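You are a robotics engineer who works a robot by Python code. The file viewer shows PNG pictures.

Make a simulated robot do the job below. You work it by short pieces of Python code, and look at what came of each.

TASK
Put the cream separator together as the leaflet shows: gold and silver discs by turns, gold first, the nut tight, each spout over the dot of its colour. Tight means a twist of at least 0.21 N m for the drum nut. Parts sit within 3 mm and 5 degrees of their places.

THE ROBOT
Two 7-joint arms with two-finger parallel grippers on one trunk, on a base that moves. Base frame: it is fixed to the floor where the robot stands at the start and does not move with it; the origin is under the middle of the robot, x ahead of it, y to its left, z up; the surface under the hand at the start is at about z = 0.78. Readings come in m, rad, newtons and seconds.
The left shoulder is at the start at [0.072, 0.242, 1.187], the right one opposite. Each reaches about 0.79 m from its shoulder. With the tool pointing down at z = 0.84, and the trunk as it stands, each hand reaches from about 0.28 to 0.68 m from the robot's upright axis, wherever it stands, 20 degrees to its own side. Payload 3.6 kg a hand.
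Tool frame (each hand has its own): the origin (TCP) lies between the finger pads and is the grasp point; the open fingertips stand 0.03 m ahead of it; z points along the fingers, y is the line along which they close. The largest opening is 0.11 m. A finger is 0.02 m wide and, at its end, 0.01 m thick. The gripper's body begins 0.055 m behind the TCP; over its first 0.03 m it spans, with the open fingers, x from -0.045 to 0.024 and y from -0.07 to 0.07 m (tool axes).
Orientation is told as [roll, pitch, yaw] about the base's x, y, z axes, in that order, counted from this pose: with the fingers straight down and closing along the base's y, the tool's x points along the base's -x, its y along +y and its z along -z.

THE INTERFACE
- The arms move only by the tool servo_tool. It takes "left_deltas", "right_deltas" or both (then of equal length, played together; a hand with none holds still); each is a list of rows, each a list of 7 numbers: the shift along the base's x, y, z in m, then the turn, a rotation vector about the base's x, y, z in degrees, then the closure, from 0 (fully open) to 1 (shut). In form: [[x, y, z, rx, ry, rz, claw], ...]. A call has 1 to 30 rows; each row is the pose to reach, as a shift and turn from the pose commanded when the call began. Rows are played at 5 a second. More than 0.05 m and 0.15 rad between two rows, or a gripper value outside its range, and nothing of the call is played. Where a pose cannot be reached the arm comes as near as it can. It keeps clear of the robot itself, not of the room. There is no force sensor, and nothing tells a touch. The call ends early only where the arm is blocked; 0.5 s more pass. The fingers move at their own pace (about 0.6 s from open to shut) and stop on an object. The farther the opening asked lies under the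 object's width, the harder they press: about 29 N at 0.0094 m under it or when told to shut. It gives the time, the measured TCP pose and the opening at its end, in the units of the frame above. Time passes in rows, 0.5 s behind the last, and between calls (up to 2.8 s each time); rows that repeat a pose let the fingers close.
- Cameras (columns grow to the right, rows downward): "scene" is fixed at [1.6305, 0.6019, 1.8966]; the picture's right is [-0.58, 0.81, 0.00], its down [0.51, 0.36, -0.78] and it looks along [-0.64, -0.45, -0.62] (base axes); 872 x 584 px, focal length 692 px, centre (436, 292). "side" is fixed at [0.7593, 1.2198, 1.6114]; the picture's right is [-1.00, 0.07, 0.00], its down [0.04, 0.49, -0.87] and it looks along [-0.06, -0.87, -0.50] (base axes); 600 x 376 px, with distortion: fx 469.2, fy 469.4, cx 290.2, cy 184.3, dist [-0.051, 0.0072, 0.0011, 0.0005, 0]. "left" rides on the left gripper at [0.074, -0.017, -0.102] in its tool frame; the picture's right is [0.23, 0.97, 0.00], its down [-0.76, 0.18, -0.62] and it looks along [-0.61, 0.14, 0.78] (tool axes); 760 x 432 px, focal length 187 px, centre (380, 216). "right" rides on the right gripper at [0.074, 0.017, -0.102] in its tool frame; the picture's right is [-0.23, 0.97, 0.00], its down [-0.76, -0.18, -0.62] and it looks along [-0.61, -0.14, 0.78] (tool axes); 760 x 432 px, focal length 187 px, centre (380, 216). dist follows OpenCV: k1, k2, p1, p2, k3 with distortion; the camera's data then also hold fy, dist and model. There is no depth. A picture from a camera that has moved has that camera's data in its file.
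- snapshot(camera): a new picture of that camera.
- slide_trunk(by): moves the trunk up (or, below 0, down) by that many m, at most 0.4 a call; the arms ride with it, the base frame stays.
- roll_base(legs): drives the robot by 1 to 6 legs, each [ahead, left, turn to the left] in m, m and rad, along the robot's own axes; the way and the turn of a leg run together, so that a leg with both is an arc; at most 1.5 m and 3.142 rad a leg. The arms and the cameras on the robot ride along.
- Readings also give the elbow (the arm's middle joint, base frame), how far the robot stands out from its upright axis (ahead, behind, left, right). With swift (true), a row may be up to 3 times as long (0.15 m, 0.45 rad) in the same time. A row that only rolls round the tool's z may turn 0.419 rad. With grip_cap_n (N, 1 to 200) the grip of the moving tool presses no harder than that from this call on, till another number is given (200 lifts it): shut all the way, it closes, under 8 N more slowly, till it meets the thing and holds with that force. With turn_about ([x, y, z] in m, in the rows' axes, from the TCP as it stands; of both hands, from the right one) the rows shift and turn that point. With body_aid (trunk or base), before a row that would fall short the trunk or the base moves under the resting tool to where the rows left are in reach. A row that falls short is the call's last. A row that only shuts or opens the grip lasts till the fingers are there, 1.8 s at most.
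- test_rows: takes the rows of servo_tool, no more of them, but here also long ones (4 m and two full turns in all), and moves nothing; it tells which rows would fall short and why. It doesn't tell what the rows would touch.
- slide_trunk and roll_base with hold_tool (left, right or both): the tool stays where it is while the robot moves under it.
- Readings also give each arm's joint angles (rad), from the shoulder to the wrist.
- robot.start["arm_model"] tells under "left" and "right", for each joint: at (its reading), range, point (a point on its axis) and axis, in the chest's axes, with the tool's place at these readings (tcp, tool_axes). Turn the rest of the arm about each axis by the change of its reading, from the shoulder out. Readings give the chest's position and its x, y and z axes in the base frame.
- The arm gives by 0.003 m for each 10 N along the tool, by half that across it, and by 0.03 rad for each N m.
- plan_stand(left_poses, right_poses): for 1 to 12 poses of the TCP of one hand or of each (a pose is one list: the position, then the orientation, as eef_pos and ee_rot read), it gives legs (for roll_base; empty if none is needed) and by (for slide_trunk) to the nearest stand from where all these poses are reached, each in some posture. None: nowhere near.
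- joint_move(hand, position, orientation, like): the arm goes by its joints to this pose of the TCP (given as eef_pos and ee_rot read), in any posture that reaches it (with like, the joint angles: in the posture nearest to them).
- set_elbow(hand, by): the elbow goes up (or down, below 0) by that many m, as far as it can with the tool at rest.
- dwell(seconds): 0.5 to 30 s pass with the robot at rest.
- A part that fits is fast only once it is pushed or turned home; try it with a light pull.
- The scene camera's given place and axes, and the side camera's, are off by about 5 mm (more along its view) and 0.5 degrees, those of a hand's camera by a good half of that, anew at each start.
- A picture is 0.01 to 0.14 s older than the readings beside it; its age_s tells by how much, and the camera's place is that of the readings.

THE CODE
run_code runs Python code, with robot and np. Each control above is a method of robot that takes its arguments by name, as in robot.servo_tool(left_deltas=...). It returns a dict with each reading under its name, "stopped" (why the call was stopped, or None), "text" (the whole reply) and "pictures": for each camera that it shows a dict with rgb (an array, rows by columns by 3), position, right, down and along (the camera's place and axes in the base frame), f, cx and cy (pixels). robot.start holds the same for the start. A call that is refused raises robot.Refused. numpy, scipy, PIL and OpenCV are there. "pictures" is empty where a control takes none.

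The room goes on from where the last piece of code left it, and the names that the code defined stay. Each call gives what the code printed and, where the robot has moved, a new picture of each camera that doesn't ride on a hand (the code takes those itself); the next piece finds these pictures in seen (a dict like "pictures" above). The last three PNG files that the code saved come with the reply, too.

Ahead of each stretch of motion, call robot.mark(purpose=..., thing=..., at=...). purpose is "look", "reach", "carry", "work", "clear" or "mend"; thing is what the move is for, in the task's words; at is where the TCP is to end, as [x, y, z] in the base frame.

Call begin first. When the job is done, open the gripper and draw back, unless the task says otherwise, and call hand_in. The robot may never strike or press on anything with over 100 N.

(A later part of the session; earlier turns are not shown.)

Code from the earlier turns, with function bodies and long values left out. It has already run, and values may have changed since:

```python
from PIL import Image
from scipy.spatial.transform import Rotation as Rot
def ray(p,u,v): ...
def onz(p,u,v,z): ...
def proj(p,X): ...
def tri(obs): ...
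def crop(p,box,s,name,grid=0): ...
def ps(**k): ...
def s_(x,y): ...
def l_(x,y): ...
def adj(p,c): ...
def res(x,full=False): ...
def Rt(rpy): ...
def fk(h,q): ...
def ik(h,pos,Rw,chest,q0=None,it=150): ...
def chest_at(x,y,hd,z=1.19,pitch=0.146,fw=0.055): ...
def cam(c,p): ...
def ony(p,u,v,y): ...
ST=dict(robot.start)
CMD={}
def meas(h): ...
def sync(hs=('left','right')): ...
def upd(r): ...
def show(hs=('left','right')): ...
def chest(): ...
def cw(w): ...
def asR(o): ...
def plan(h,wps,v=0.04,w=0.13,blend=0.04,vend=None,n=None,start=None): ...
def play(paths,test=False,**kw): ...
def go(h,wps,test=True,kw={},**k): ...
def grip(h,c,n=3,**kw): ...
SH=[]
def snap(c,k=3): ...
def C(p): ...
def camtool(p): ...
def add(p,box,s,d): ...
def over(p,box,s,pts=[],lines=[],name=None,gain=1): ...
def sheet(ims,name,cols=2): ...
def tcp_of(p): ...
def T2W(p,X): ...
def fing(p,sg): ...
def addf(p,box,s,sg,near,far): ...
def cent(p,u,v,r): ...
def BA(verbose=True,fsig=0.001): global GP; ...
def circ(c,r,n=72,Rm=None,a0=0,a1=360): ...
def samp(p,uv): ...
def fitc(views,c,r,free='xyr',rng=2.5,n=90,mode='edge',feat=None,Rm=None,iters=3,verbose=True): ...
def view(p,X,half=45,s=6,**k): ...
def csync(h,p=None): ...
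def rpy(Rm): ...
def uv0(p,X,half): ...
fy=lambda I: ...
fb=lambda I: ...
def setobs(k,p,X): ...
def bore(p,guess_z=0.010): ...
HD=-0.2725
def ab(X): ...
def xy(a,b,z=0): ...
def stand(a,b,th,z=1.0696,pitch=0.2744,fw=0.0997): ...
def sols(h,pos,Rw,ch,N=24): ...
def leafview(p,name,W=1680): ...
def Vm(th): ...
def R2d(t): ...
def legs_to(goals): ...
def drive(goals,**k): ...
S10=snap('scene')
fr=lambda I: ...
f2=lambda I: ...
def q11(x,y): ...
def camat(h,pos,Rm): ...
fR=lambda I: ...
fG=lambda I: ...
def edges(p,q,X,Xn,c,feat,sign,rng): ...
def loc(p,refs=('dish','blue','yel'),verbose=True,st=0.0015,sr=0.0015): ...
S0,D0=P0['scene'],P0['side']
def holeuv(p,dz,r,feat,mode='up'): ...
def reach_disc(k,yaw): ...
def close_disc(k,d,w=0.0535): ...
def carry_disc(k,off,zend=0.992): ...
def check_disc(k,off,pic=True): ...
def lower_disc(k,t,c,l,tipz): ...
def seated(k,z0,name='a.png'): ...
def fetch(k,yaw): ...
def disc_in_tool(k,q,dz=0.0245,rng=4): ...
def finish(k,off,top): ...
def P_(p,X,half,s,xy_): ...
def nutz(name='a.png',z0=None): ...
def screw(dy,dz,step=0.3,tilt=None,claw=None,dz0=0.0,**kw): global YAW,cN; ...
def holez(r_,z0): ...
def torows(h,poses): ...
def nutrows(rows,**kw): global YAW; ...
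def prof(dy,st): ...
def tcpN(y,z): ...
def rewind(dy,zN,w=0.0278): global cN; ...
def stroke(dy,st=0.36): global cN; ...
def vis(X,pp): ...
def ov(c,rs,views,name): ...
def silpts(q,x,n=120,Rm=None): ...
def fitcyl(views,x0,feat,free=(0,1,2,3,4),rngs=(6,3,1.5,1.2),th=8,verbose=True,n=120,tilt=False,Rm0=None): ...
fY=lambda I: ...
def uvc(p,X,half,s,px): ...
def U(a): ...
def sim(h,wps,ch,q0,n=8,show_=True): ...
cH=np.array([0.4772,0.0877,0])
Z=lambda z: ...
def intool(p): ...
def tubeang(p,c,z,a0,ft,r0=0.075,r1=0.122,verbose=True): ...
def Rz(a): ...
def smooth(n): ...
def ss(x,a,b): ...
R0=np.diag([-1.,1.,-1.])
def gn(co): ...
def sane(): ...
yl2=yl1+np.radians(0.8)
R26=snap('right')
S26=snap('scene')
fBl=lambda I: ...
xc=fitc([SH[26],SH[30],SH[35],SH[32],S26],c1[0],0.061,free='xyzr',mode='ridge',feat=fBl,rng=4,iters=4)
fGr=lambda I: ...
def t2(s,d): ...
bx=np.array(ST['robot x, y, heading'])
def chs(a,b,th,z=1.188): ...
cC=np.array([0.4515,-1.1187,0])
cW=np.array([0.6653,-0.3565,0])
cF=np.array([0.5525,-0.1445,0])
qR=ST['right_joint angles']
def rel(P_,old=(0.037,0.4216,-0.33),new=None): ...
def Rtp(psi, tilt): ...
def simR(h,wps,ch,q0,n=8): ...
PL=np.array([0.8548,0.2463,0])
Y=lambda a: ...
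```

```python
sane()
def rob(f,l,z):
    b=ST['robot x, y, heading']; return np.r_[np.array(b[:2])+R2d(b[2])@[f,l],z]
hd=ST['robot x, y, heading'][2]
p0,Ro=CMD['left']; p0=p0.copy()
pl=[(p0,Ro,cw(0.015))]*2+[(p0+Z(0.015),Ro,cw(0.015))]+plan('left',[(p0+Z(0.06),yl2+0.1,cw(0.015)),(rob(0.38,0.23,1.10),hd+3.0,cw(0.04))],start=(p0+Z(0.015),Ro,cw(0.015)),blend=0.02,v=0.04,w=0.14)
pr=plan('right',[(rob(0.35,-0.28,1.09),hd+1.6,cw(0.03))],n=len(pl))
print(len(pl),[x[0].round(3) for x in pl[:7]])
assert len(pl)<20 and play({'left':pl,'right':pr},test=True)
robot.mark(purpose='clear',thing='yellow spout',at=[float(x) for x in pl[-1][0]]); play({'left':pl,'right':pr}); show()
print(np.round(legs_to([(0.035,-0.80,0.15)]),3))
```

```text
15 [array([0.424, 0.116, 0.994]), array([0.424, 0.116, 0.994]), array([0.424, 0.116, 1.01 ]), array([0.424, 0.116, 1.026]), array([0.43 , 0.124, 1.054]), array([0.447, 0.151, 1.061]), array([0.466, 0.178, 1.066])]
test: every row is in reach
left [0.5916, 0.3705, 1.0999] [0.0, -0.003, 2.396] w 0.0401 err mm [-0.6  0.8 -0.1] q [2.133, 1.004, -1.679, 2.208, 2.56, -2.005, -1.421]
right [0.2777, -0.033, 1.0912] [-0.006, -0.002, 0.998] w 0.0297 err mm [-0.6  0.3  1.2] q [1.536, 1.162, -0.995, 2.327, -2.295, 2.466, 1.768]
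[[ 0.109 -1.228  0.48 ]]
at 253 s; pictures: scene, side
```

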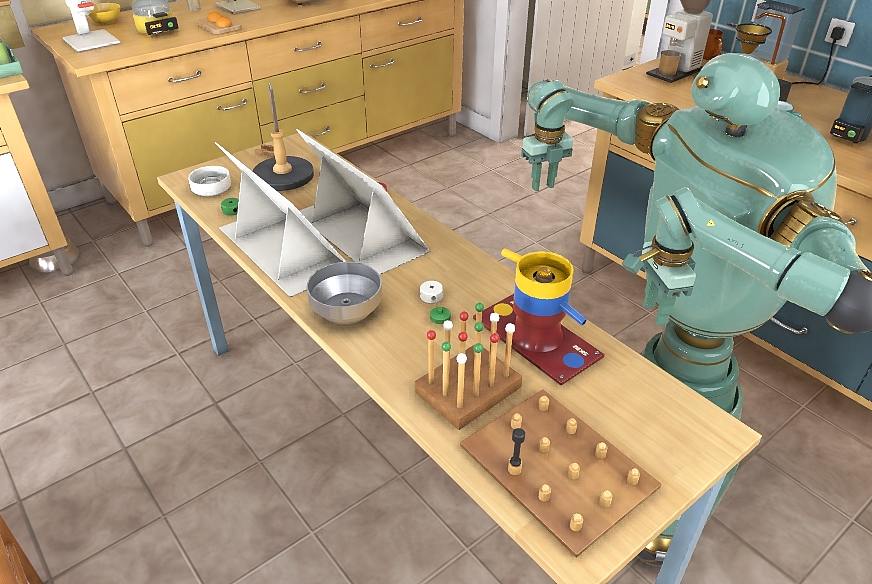

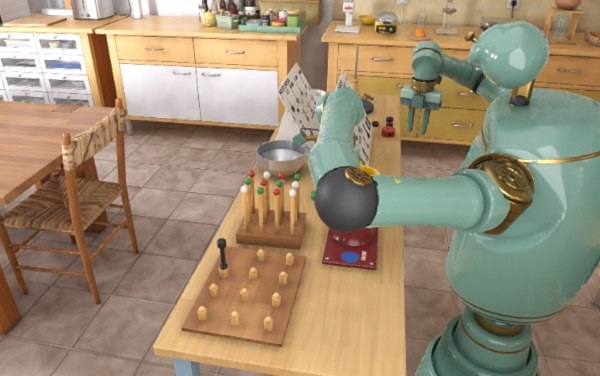

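```python
robot.mark(purpose='reach',thing='white float chamber',at=[float(x) for x in rel(CMD['right'][0],new=(0.035,-0.80,0.15))])
drive([(0.035,-0.80,0.15)])
```

```text
[[ 0.109 -1.228  0.48 ]]
time_s: 259.4
left_eef_pos: [0.2248, -0.5951, 1.1]
left_ee_rot: [0.0, -0.001, 2.87]
left_width: 0.0401
left_joint angles: [2.135, 1.002, -1.679, 2.206, 2.562, -2.005, -1.421]
left_elbow: [0.1263, -0.3197, 1.2611]
right_eef_pos: [0.1298, -1.0973, 1.0901]
right_ee_rot: [-0.003, -0.004, 1.471]
right_width: 0.0297
right_joint angles: [1.536, 1.162, -0.993, 2.327, -2.295, 2.466, 1.768]
right_elbow: [-0.0278, -1.3193, 1.1762]
trunk travel left (down, up): [-0.304, 0.46]
robot x, y, heading: [-0.1782, -0.7776, -0.126]
stands out: [0.48, 0.301, 0.552, 0.59]
chest position: [-0.1287, -0.7831, 1.1894]
chest axes: [[0.9814, -0.1255, -0.145], [0.127, 0.9919, 0.0008], [0.1438, -0.0192, 0.9894]]
ab [ 0.0376 -0.7968] 0.14650000000000002
at 259 s; pictures: scene, side
```

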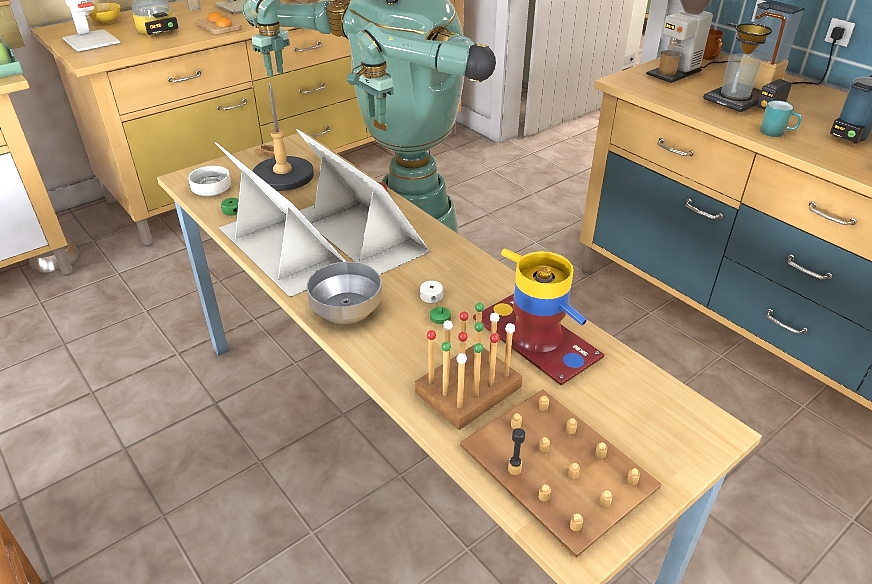

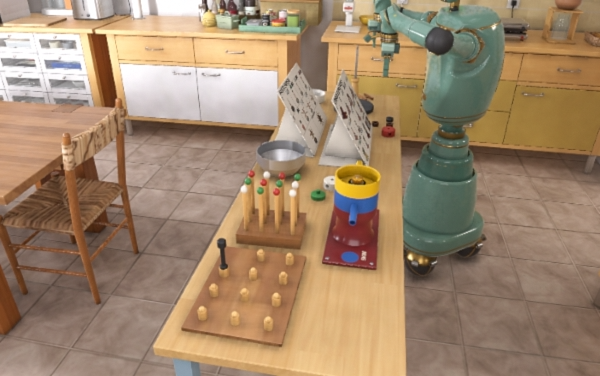

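```python
L27=snap('left'); R27=snap('right')
psC=HD+np.pi/2+0.1; gC=cC+0.060*U(psC+np.pi/2); print(ab(gC),ab(CMD['right'][0]))
post=np.array([xy(0.518,-0.873,z) for z in np.linspace(0.8,1.096,12)])
over(R27,(0,0,760,432),2,lines=[circ([*cC[:2],0.822],0.0613,48),post],name='a.png'); crop(L27,(0,0,760,432),2,'b.png')
pr=plan('right',[(xy(0.56,-1.02,1.0),psC,cw(0.028)),(gC+Z(0.88),psC,cw(0.028))],blend=0.08)
play({'right':pr+[(gC+Z(0.831),Y(psC),0.8)]},test=True)
simR('right',[CMD['right'],(xy(0.56,-1.02,1.0),Y(psC)),(gC+Z(0.88),Y(psC)),(gC+Z(0.831),Y(psC))],chest(),ST['right_joint angles'])
```

```text
[ 0.676  -0.9618] [ 0.4202 -1.0218]
test: every row is in reach
   [ 1.54  1.16 -1.    2.32 -2.3   2.47  1.77] 0.0001 [ 0.33 -1.28] 1.18
   [ 1.41  0.95 -1.16  1.8  -2.49  2.21  1.63] 0.0 [ 0.37 -1.23] 1.14
   [ 1.33  0.49 -1.19  1.03 -2.56  1.88  1.49] 0.0002 [ 0.43 -1.11] 1.09
   [ 1.25  0.44 -1.17  0.92 -2.56  1.76  1.49] 0.0002 [ 0.42 -1.09] 1.06
at 259 s; pictures: scene, side, a.png, b.png
```

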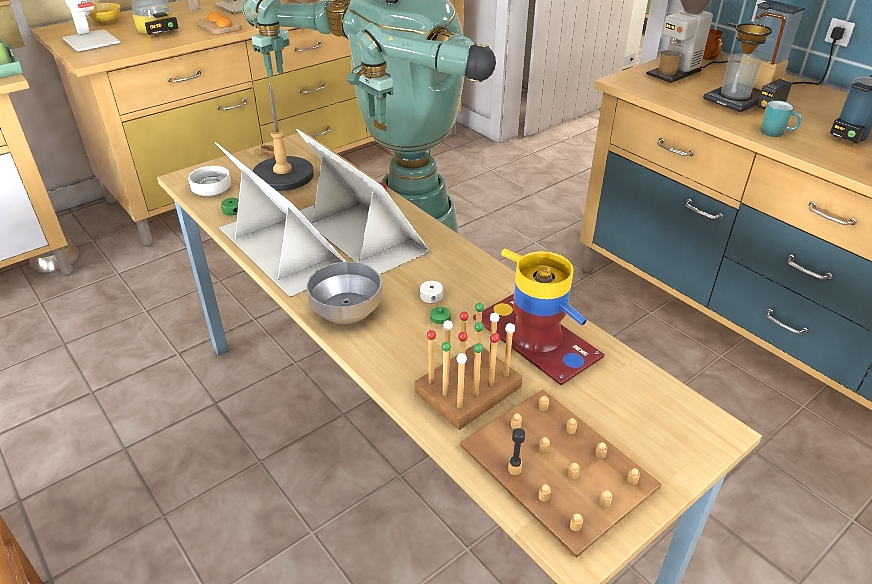

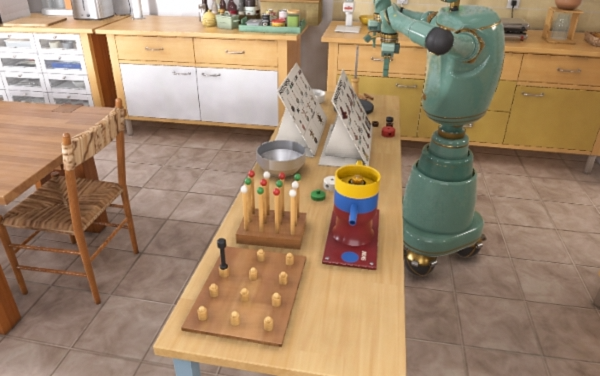

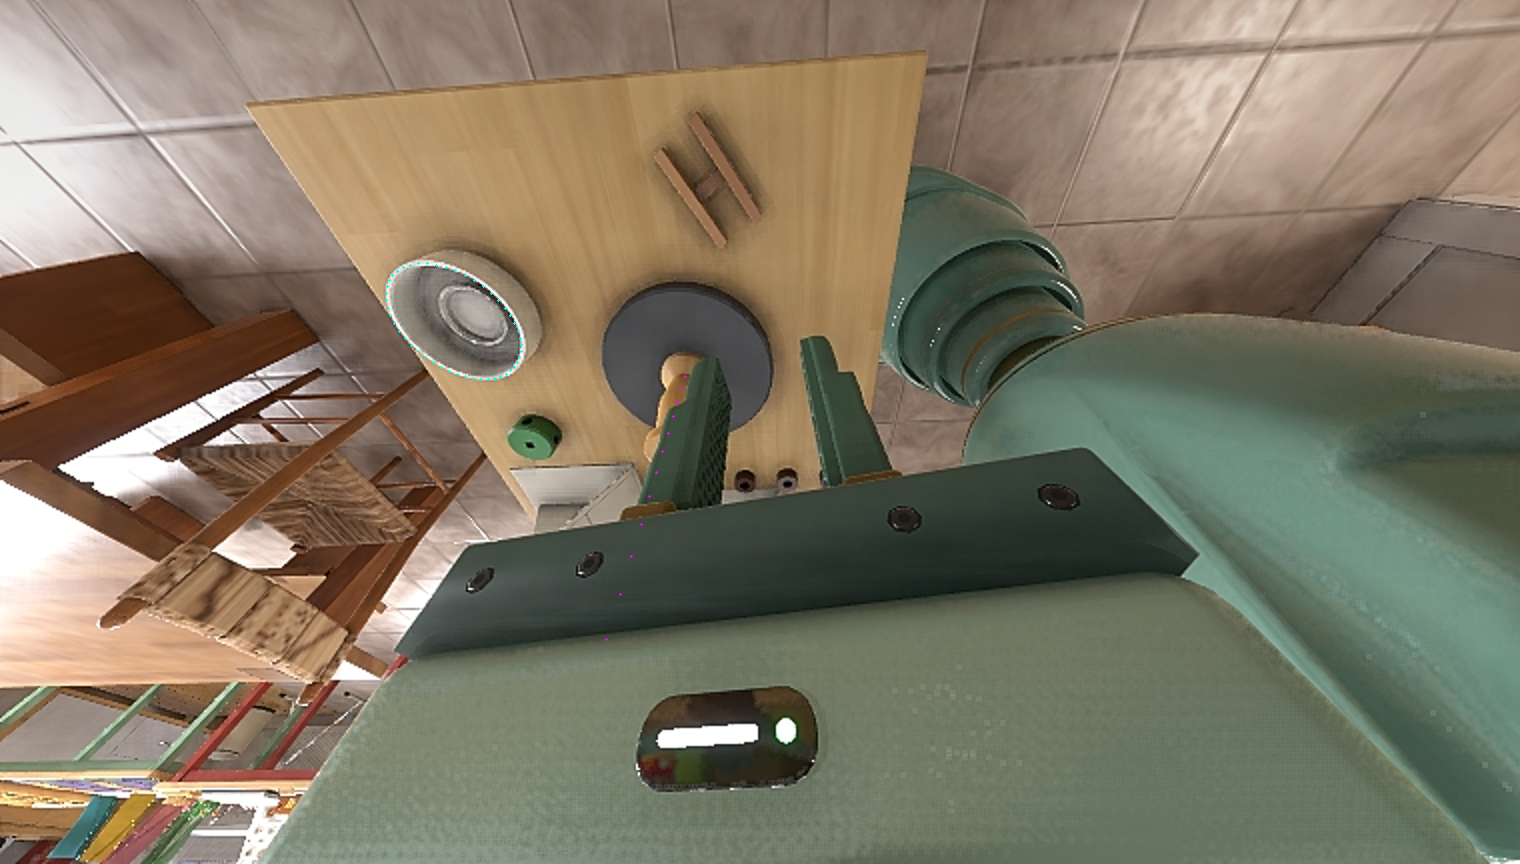

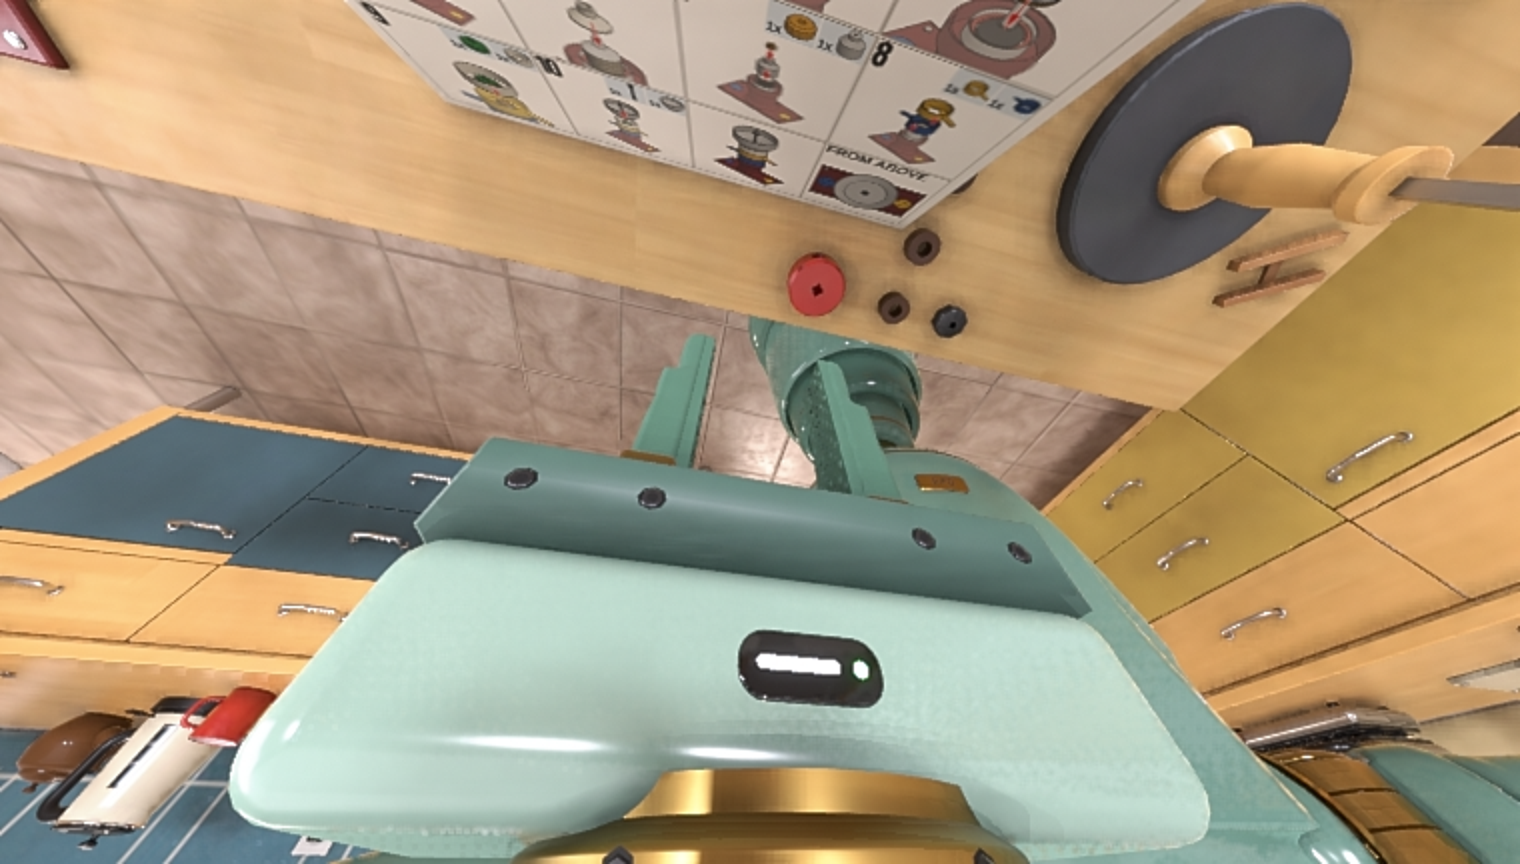

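```python
import cv2
def rect(p,O,ex,ey,W,H,s=4000):
    xs,ys=np.meshgrid(np.arange(int(W*s))/s,np.arange(int(H*s))/s); X=O+xs.reshape(-1,1)*ex+ys.reshape(-1,1)*ey
    uv=proj(C(p),X).reshape(*xs.shape,2).astype(np.float32)-0.5
    return Image.fromarray(cv2.remap(p['rgb'],uv[...,0],uv[...,1],cv2.INTER_CUBIC))
up=xy(0.565,0,1.042)-xy(0.412,0,0.781); up/=np.linalg.norm(up); ex=xy(0,-1)-xy(0,0)
rect(L27,xy(0.412,-0.225,0.781)+up*0.16,ex,-up,0.44,0.165).save('a.png')
xc2=fitc([R27],xc[:3],xc[3],free='xy',mode='ridge',feat=fBl,rng=2.5)
robot.mark(purpose='reach',thing='white float chamber',at=[float(x) for x in gC+Z(0.88)])
sane(); play({'right':pr}); show(['right'])
```

```text
circle [ 0.4486 -1.1189  0.8222  0.0613] n 90 mad px 0.12
right [0.3896, -1.1091, 0.8796] [0.005, -0.001, 1.4] w 0.0289 err mm [-2.8 -0.7 -0.4] q [1.344, 0.506, -1.237, 1.04, -2.508, 1.855, 1.513]
at 262 s; pictures: scene, side, a.png
```

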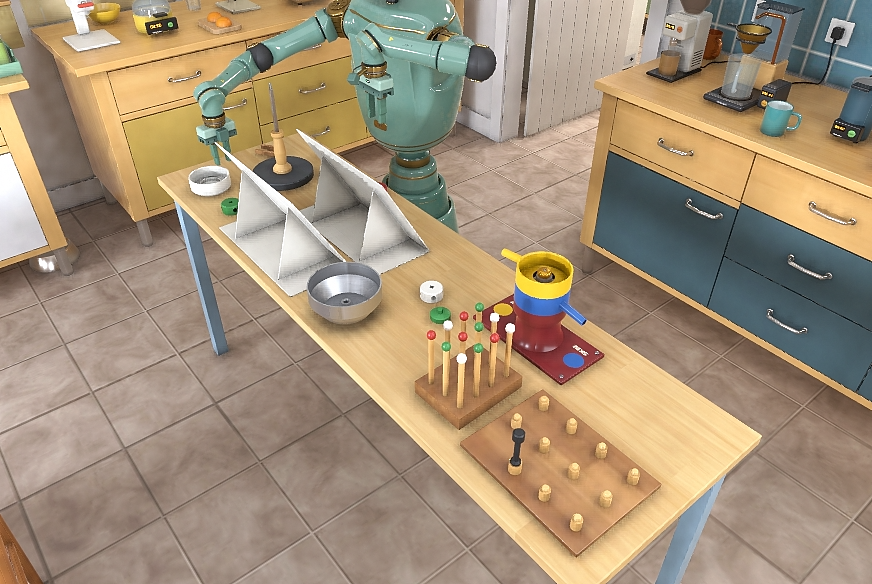

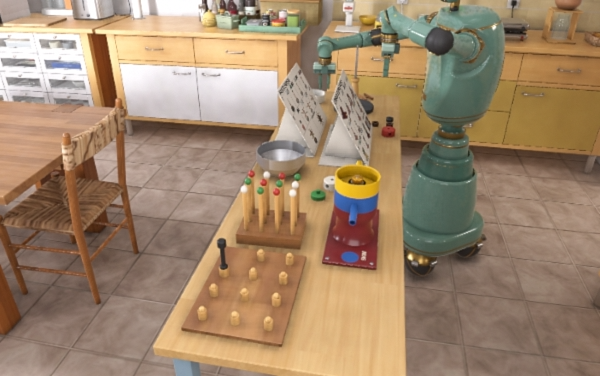

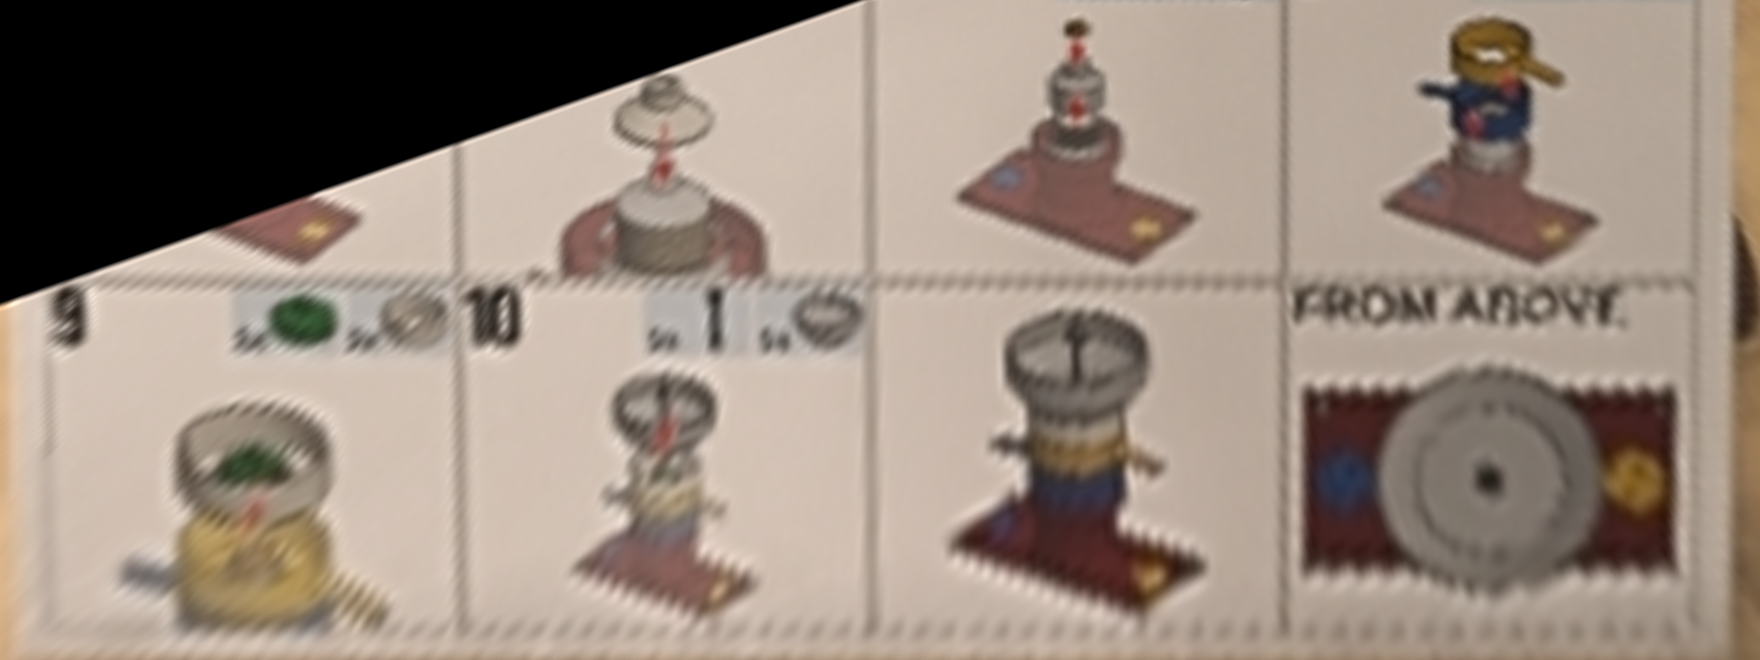

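```python
R28=snap('right'); print(tcp_of(R28)[0],rpy(tcp_of(R28)[1]))
xc3=fitc([R28],xc2[:3],0.0613,free='xy',mode='ridge',feat=fBl,rng=3); fitc([R28,R27],xc3[:3],0.0613,free='xyzr',mode='ridge',feat=fBl,rng=2)
ln=[circ(xc3[:3],0.0632,60),circ(xc3[:3],0.058,60),circ([*xc3[:2],0.785],0.0632,60),circ([*xc3[:2],0.796],0.0324,40),fing(R28,1),fing(R28,-1)]
over(R28,(200,50,460,270),5,lines=ln,name='a.png')
```

```text
[ 0.3924 -1.1086  0.8797] [ 0.0017 -0.0014  1.3991]
circle [ 0.4495 -1.1201  0.8222  0.0613] n 61 mad px 0.51
circle [ 0.4526 -1.1186  0.818   0.0622] n 152 mad px 0.17
at 262 s; pictures: a.png
```

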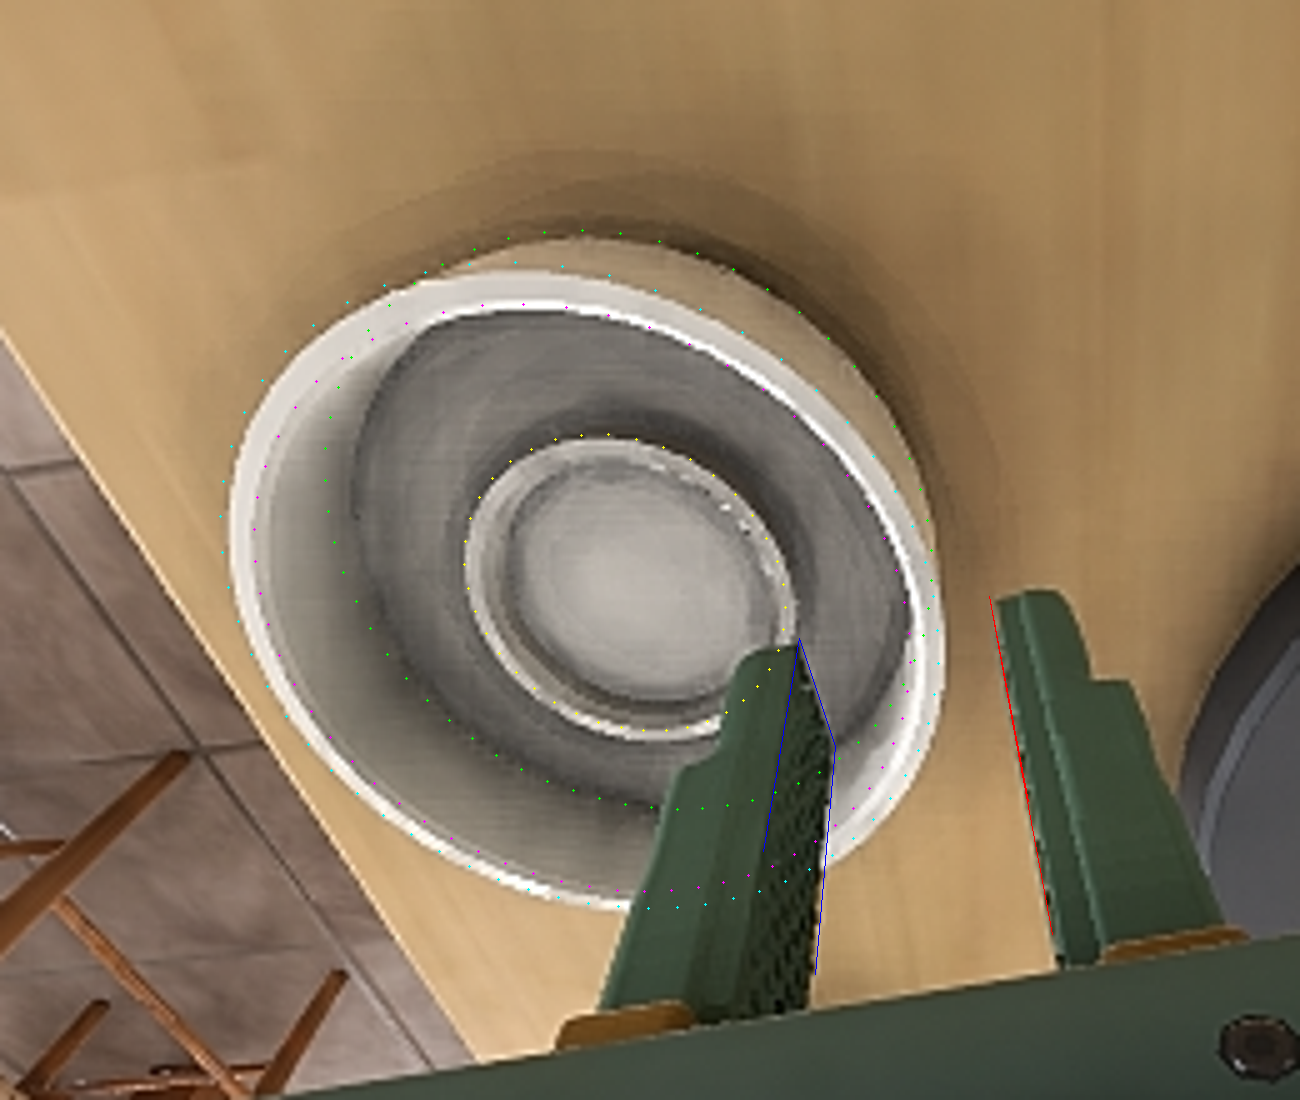

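```python
xc4=fitc([R28],[0.450,-1.119,0.821],0.0632,free='xyz',mode='down',feat=fBl,rng=3,iters=4)
fitc([R28,R27],xc4[:3],0.0632,free='xyzr',mode='down',feat=fBl,rng=2)
xcol=fitc([R28],[*xc4[:2],0.796],0.0335,free='zr',mode='down',feat=fBl,rng=3)
fitc([R28,R27],xcol[:3],xcol[3],free='xyzr',mode='down',feat=fBl,rng=2)
xbo=fitc([R28],[*xc4[:2],0.785],0.0632,free='z',mode='down',feat=fBl,rng=3)
xfl=fitc([R28],[*xc4[:2],0.789],0.058,free='z',mode='up',feat=fBl,rng=3)
ln=[circ(xc4[:3],0.0632,60),circ(xcol[:3],xcol[3],40),circ(xbo[:3],0.0632,60),circ(xfl[:3],0.058,60)]
over(R28,(230,80,420,250),6,lines=ln,name='a.png')
```

```text
circle [ 0.4488 -1.1187  0.8227  0.0632] n 79 mad px 0.12
circle [ 0.4492 -1.1185  0.8218  0.0635] n 168 mad px 0.13
circle [ 0.4488 -1.1187  0.7976  0.0332] n 79 mad px 0.12
circle [ 0.4494 -1.1184  0.7963  0.0333] n 170 mad px 0.13
circle [ 0.4488 -1.1187  0.7863  0.0632] n 49 mad px 0.27
circle [ 0.4488 -1.1187  0.7898  0.058 ] n 69 mad px 0.49
at 262 s; pictures: a.png
```

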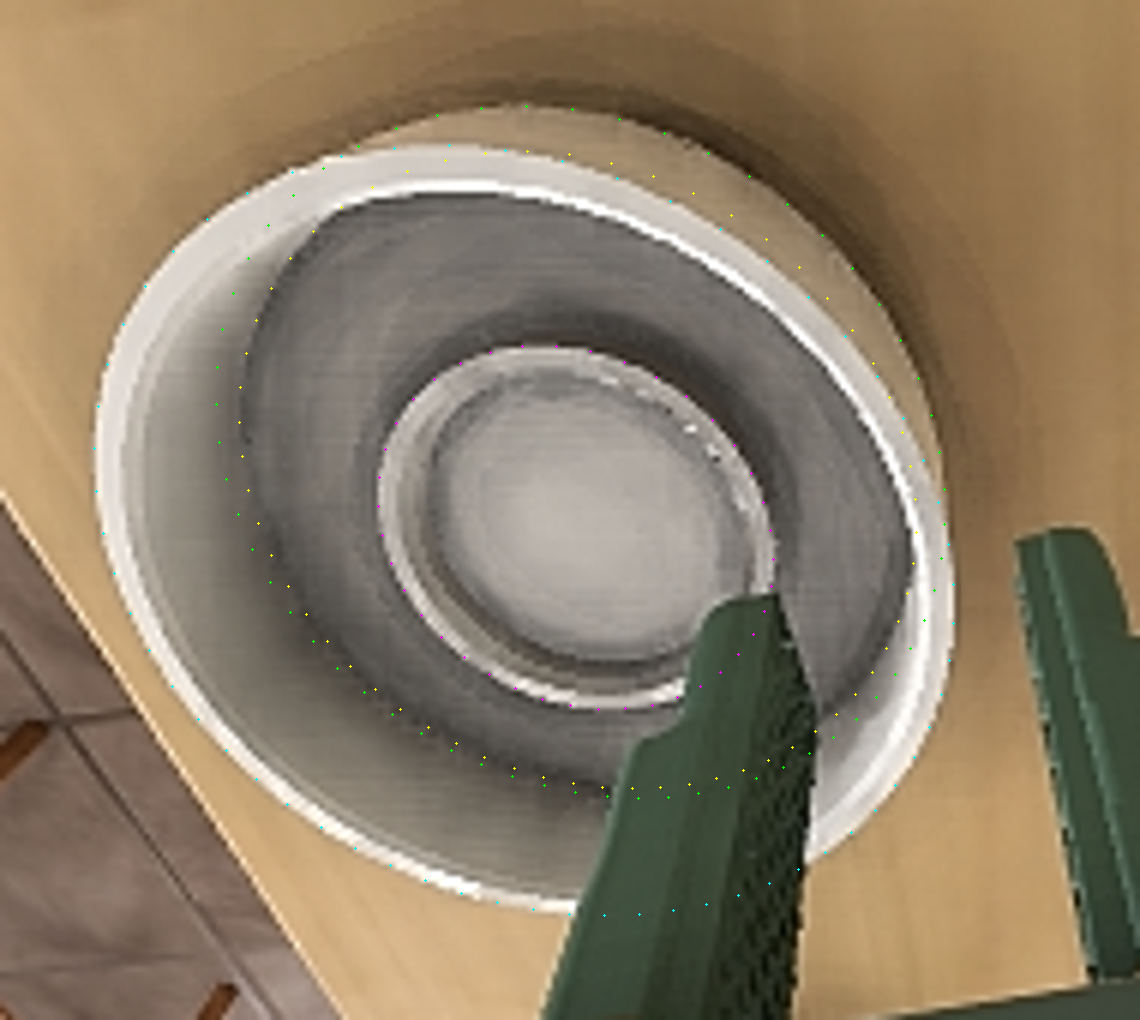

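```python
sane()
cC=np.array([0.4489,-1.1186,0]); gC=cC+0.060*U(psC+np.pi/2)
pr=plan('right',[(gC+Z(0.8305),psC,cw(0.02))],v=0.02,n=5); pr+=[pr[-1],(pr[-1][0],pr[-1][1],cw(0.008)),(pr[-1][0],pr[-1][1],1.0),(pr[-1][0],pr[-1][1],1.0)]
hd=ST['robot x, y, heading'][2]
pu=plan('right',[(gC+Z(0.90),psC,1.0),(xy(0.52,-1.03,1.08),psC,1.0),(rob(0.30,-0.28,1.17),psC+0.15,1.0)],start=pr[-1],blend=0.06,v=0.035)
print(len(pu)); assert play({'right':pr+pu},test=True)
robot.mark(purpose='reach',thing='white float chamber',at=[float(x) for x in pr[-1][0]]); play({'right':pr}); show(['right'])
assert 0.002<ST['right_width']<0.007
R29=snap('right')
robot.mark(purpose='carry',thing='white float chamber',at=[float(x) for x in pu[-1][0]]); play({'right':pu}); show(['right'])
```

```text
16
test: every row is in reach
right [0.3887, -1.1076, 0.8307] [-0.001, 0.002, 1.4] w 0.0054 err mm [-1.1  0.7  0.2] q [1.262, 0.466, -1.223, 0.962, -2.512, 1.737, 1.532]
right [0.0836, -1.0929, 1.1704] [0.005, 0.003, 1.55] w 0.0053 err mm [-0.6 -0.   0.4] q [1.908, 1.185, -1.066, 2.339, -2.101, 2.639, 1.663]
at 268 s; pictures: scene, side
```

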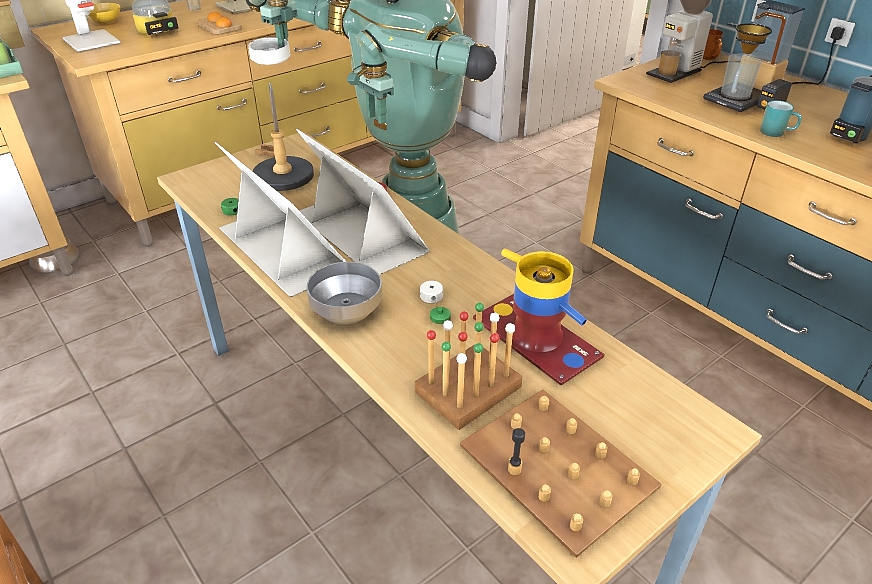

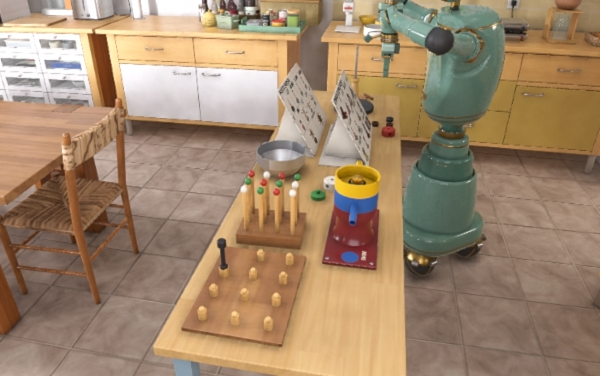

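```python
R30=snap('right')
for p in (R29,R30): fitc([intool(p)],[0,-0.0603,-0.008],0.0632,free='xyz',mode='down',feat=fBl,rng=3,iters=4)
OBS=np.array([xy(0.412+0.153*s,b,0.781+0.261*s) for s in np.linspace(0,1,15) for b in np.linspace(-0.233,-0.65,22)]+[xy(0.63+0.15*s,b,0.781+0.261*s) for s in np.linspace(0,1,15) for b in np.linspace(-0.293,-0.716,22)])
RODS=np.array([[x,y,0.96] for x in np.linspace(0.63,0.81,8) for y in np.linspace(-0.03,0.12,8)])
def segd(P_,A,B):
    t=np.clip((P_-A)@(B-A)/((B-A)@(B-A)),0,1); return np.linalg.norm(P_-A-t[:,None]*(B-A),axis=1).min()
def clear(h,q,ch,P_):
    p,Rr,pts,axs=fk(h,q); W=[ch[0]+ch[1]@x for x in (pts[1],pts[3],pts[5],pts[6],p)]
    return [round(segd(P_,W[i],W[i+1]),3) for i in range(4)]
for stn in ((0.04,0.20,0),(0.04,0.26,0),(0.04,0.26,-0.1)):
    ch=chs(*stn); print(stn)
    for ang in (165,150,135):
        pw=HD+np.radians(ang-90); gW=cW+0.0885*U(pw+np.pi/2)
        q=simR('right',[(cH+0.06*U(HD+np.pi+0.3)+Z(1.04),Y(HD+np.pi/2+0.3)),(gW+Z(0.865),Y(pw))],ch,ST['right_joint angles']); print('   ang',ang,clear('right',q,ch,OBS),clear('right',q,ch,RODS))
    q=simR('left',[(rel(CMD['left'][0],old=(0.0376,-0.7968,0.1465),new=stn),Y(HD+stn[2]+3.0)),(PL+Z(0.91),Rtp(HD+np.pi,-0.5)),(cH+Z(1.25),Rtp(HD+np.pi-0.6,-0.5)),(cH+Z(1.15),Rtp(HD+np.pi-0.6,-0.5))],ch,ST['left_joint angles'])
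```

```text
circle [ 0.0008 -0.0607 -0.0084  0.0632] n 59 mad px 0.12
circle [ 0.0011 -0.0607 -0.0085  0.0632] n 62 mad px 0.12
(0.04, 0.2, 0)
   [ 1.6   0.22 -1.31  2.07 -2.41  2.31  2.26] 0.0 [ 0.42 -0.08] 1.16
   [ 1.36  0.62 -1.3   0.95 -2.38  1.74  1.6 ] 0.0002 [ 0.37 -0.2 ] 1.1
   ang 165 [np.float64(0.198), np.float64(0.077), np.float64(0.126), np.float64(0.133)] [np.float64(0.441), np.float64(0.3), np.float64(0.287), np.float64(0.284)]
   [ 1.6   0.22 -1.31  2.07 -2.41  2.31  2.26] 0.0 [ 0.42 -0.08] 1.16
   [ 1.35  0.55 -1.25  0.9  -2.44  1.77  1.86] 0.0002 [ 0.38 -0.18] 1.09
   ang 150 [np.float64(0.192), np.float64(0.094), np.float64(0.148), np.float64(0.153)] [np.float64(0.421), np.float64(0.281), np.float64(0.268), np.float64(0.265)]
   [ 1.6   0.22 -1.31  2.07 -2.41  2.31  2.26] 0.0 [ 0.42 -0.08] 1.16
   [ 1.35  0.46 -1.19  0.78 -2.5   1.79  2.08] 0.0002 [ 0.39 -0.16] 1.09
   ang 135 [np.float64(0.191), np.float64(0.113), np.float64(0.171), np.float64(0.176)] [np.float64(0.393), np.float64(0.267), np.float64(0.253), np.float64(0.249)]
   [ 2.14  1.01 -1.68  2.22  2.57 -2.01 -1.41] 0.0002 [0.29 0.69] 1.26
   [ 1.48  0.49 -1.48  0.94  1.48 -1.16 -2.29] 0.0001 [0.4  0.56] 1.12
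   [ 2.27  0.43 -1.35  1.97  2.36 -1.81 -1.54] 0.0002 [0.36 0.55] 1.35
   [ 2.07  0.45 -1.44  2.18  2.06 -1.7  -1.44] 0.0 [0.39 0.55] 1.29
(0.04, 0.26, 0)
   [ 1.58  0.42 -1.28  2.22 -2.38  2.32  2.2 ] 0.0 [ 0.41 -0.08] 1.15
   [ 1.36  0.66 -1.28  0.81 -2.35  1.72  1.44] 0.0002 [ 0.37 -0.15] 1.1
   ang 165 [np.float64(0.219), np.float64(0.093), np.float64(0.126), np.float64(0.132)] [np.float64(0.409), np.float64(0.3), np.float64(0.287), np.float64(0.284)]
   [ 1.58  0.42 -1.28  2.22 -2.38  2.32  2.2 ] 0.0 [ 0.41 -0.08] 1.15
   [ 1.36  0.6  -1.23  0.78 -2.41  1.75  1.71] 0.0002 [ 0.37 -0.14] 1.1
   ang 150 [np.float64(0.216), np.float64(0.111), np.float64(0.148), np.float64(0.153)] [np.float64(0.391), np.float64(0.281), np.float64(0.268), np.float64(0.265)]
   [ 1.58  0.42 -1.28  2.22 -2.38  2.32  2.2 ] 0.0 [ 0.41 -0.08] 1.15
   [ 1.37  0.5  -1.18  0.67 -2.47  1.76  1.93] 0.0002 [ 0.39 -0.11] 1.1
   ang 135 [np.float64(0.219), np.float64(0.132), np.float64(0.171), np.float64(0.176)] [np.float64(0.364), np.float64(0.264), np.float64(0.253), np.float64(0.249)]
   [ 2.14  1.01 -1.68  2.22  2.57 -2.01 -1.41] 0.0002 [0.29 0.75] 1.26
   [ 1.49  0.38 -1.51  0.93  1.44 -1.19 -2.16] 0.0001 [0.41 0.59] 1.12
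   [ 2.26  0.23 -1.34  1.83  2.31 -1.83 -1.48] 0.0002 [0.38 0.55] 1.35
   [ 2.07  0.25 -1.44  2.03  2.03 -1.72 -1.37] 0.0 [0.4  0.55] 1.3
(0.04, 0.26, -0.1)
   [ 1.6   0.31 -1.31  2.12 -2.38  2.3   2.14] 0.0001 [ 0.39 -0.09] 1.16
   [ 1.43  0.4  -1.31  0.51 -2.34  1.69  1.31] 0.0002 [ 0.37 -0.11] 1.11
   ang 165 [np.float64(0.237), np.float64(0.104), np.float64(0.126), np.float64(0.133)] [np.float64(0.383), np.float64(0.296), np.float64(0.287), np.float64(0.284)]
   [ 1.6   0.31 -1.31  2.12 -2.38  2.3   2.14] 0.0001 [ 0.39 -0.09] 1.16
   [ 1.43  0.32 -1.26  0.43 -2.4   1.7   1.57] 0.0002 [ 0.38 -0.09] 1.11
   ang 150 [np.float64(0.243), np.float64(0.126), np.float64(0.147), np.float64(0.153)] [np.float64(0.363), np.float64(0.276), np.float64(0.268), np.float64(0.265)]
   [ 1.6   0.31 -1.31  2.12 -2.38  2.3   2.14] 0.0001 [ 0.39 -0.09] 1.16
   [ 1.46  0.18 -1.19  0.19 -2.45  1.65  1.76] 0.0048 [ 0.39 -0.05] 1.12
   ang 135 [np.float64(0.265), np.float64(0.153), np.float64(0.168), np.float64(0.173)] [np.float64(0.332), np.float64(0.254), np.float64(0.251), np.float64(0.248)]
   [ 2.14  1.01 -1.68  2.22  2.57 -2.01 -1.41] 0.0002 [0.34 0.72] 1.26
   [ 1.49  0.59 -1.53  1.13  1.43 -1.21 -2.04] 0.0002 [0.42 0.61] 1.13
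   [ 2.29  0.34 -1.37  1.91  2.35 -1.85 -1.4 ] 0.0002 [0.4  0.54] 1.36
   [ 2.1   0.36 -1.47  2.12  2.05 -1.74 -1.29] 0.0 [0.42 0.55] 1.3
at 268 s; pictures: none, as the robot has not moved
```

```python
robot.mark(purpose='carry',thing='white float chamber',at=[float(x) for x in rel(CMD['right'][0],old=(0.0376,-0.7968,0.1465),new=(0.038,0.235,0))])
drive([(0.038,0.235,0)])
```

```text
[[ 0.076  1.03  -0.147]]
time_s: 274.1
left_eef_pos: [0.526, 0.3411, 1.0997]
left_ee_rot: [0.0, -0.001, 2.724]
left_width: 0.0401
left_joint angles: [2.128, 1.004, -1.679, 2.206, 2.553, -2.002, -1.422]
left_elbow: [0.4689, 0.6232, 1.2656]
right_eef_pos: [0.3133, -0.1322, 1.1696]
right_ee_rot: [0.002, 0.003, 1.408]
right_width: 0.0053
right_joint angles: [1.908, 1.187, -1.066, 2.339, -2.101, 2.639, 1.662]
right_elbow: [0.1595, -0.3366, 1.2286]
trunk travel left (down, up): [-0.305, 0.458]
robot x, y, heading: [0.0977, 0.2205, -0.268]
stands out: [0.48, 0.303, 0.553, 0.591]
chest position: [0.1484, 0.205, 1.1925]
chest axes: [[0.9536, -0.2649, -0.1429], [0.2677, 0.9635, 0.0005], [0.1376, -0.0387, 0.9897]]
ab [0.0348 0.2386] 0.004500000000000004
at 274 s; pictures: scene, side
```

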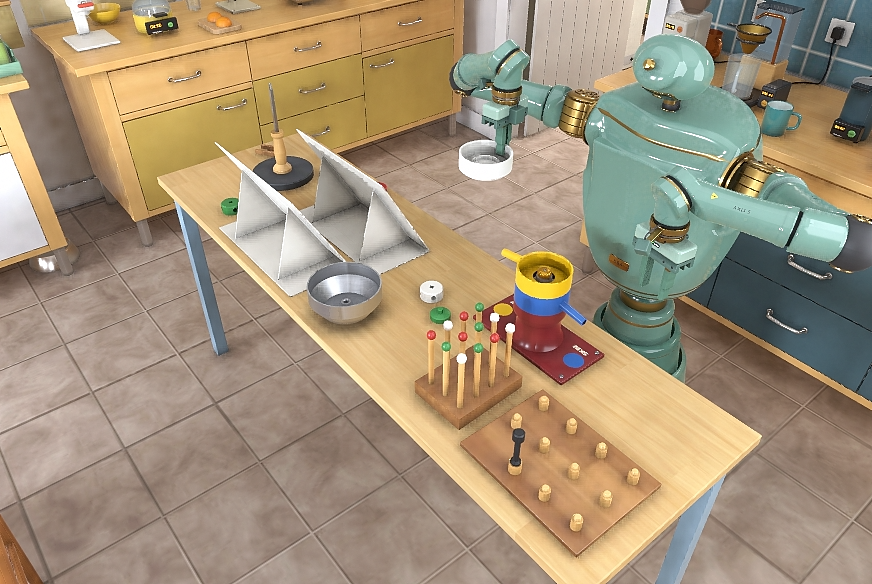

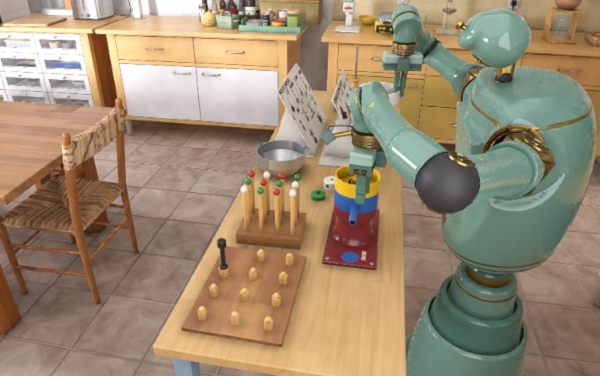

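```python
csync('right'); sane()
offC=np.array([0.001,-0.0607,0]); psP=1.75; gP=cH-Rz(psP)@offC
pr=plan('right',[(gP+Z(1.10),psP,1.0),(gP+Z(1.05),psP,1.0)],blend=0.035,v=0.035)
assert play({'right':pr},test=True)
robot.mark(purpose='carry',thing='white float chamber',at=[float(x) for x in pr[-1][0]]); play({'right':pr}); show(['right'])
```

```text
test: every row is in reach
right [0.4172, 0.0758, 1.0488] [0.006, -0.002, 1.749] w 0.0054 err mm [-0.5 -0.1 -1.2] q [1.625, 0.389, -1.318, 2.152, -2.325, 2.257, 2.07]
at 276 s; pictures: scene, side
```

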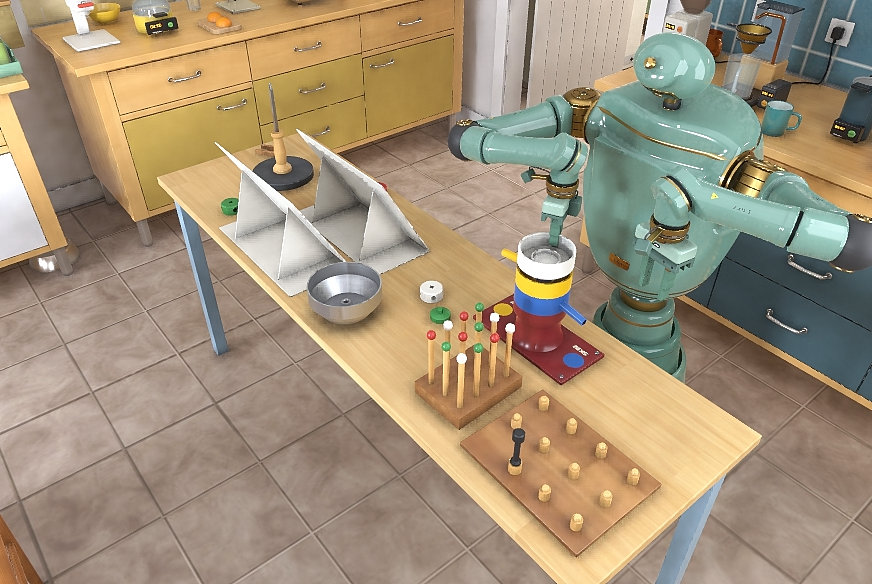

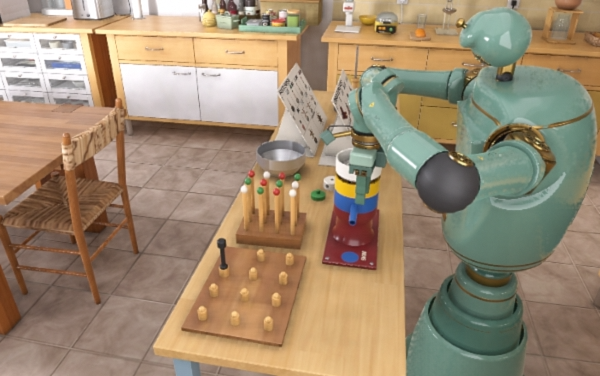

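```python
L31=snap('left'); R31=snap('right'); S31=snap('scene')
L31c=loc(L31,refs=('blue',)); R31c=loc(R31,refs=('yel',))
oc=fitc([intool(R31)],[0.001,-0.0607,-0.0085],0.0632,free='xyz',mode='down',feat=fBl,rng=2,iters=3)
t,Rm=tcp_of(R31c); cc=t+Rm@R0@oc[:3]; print('chamber top by right tcp',cc,rpy(Rm))
x1=fitc([L31c,R31c],cc,0.0632,free='xyz',mode='down',feat=fBl,rng=2.5)
for v in (L31c,R31c,S31): fitcyl([v],[*cH[:2],0.9495,0.9015,0.0632],fb,free=(0,1),rngs=(2,1.2)); 
ln=[circ(x1[:3],.0632,60),circ([*x1[:2],x1[2]-0.036],.0632,60),circ([*cH[:2],0.9875],.0632,60),circ([*cH[:2],0.9495],.0632,60),circ([*cH[:2],0.9015],.0632,60)]
sheet([over(R31c,(150,0,450,280),3,lines=ln),view(L31c,[*cH[:2],0.99],140,3,lines=ln)],'a.png')
```

```text
loc left [ 0.0006  0.0016 -0.0005] [ 0.0001 -0.0007 -0.0004] [(66, 0.07)]
loc right [-0.0004 -0.0007  0.0019] [0.0003 0.     0.0001] [(48, 0.08)]
circle [ 0.001  -0.0607 -0.0085  0.0632] n 56 mad px 0.1
chamber top by right tcp [0.4777 0.0873 1.0423] [ 0.0044 -0.0008  1.7477]
circle [0.4776 0.0874 1.0423 0.0632] n 107 mad px 0.36
cyl [0.4773 0.0876 0.9495 0.9015 0.0632 0.     0.    ] [(49, 0.11)]
cyl [0.4781 0.0876 0.9495 0.9015 0.0632 0.     0.    ] [(27, 0.12)]
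cyl [0.4779 0.088  0.9495 0.9015 0.0632 0.     0.    ] [(58, 0.14)]
at 276 s; pictures: a.png
```

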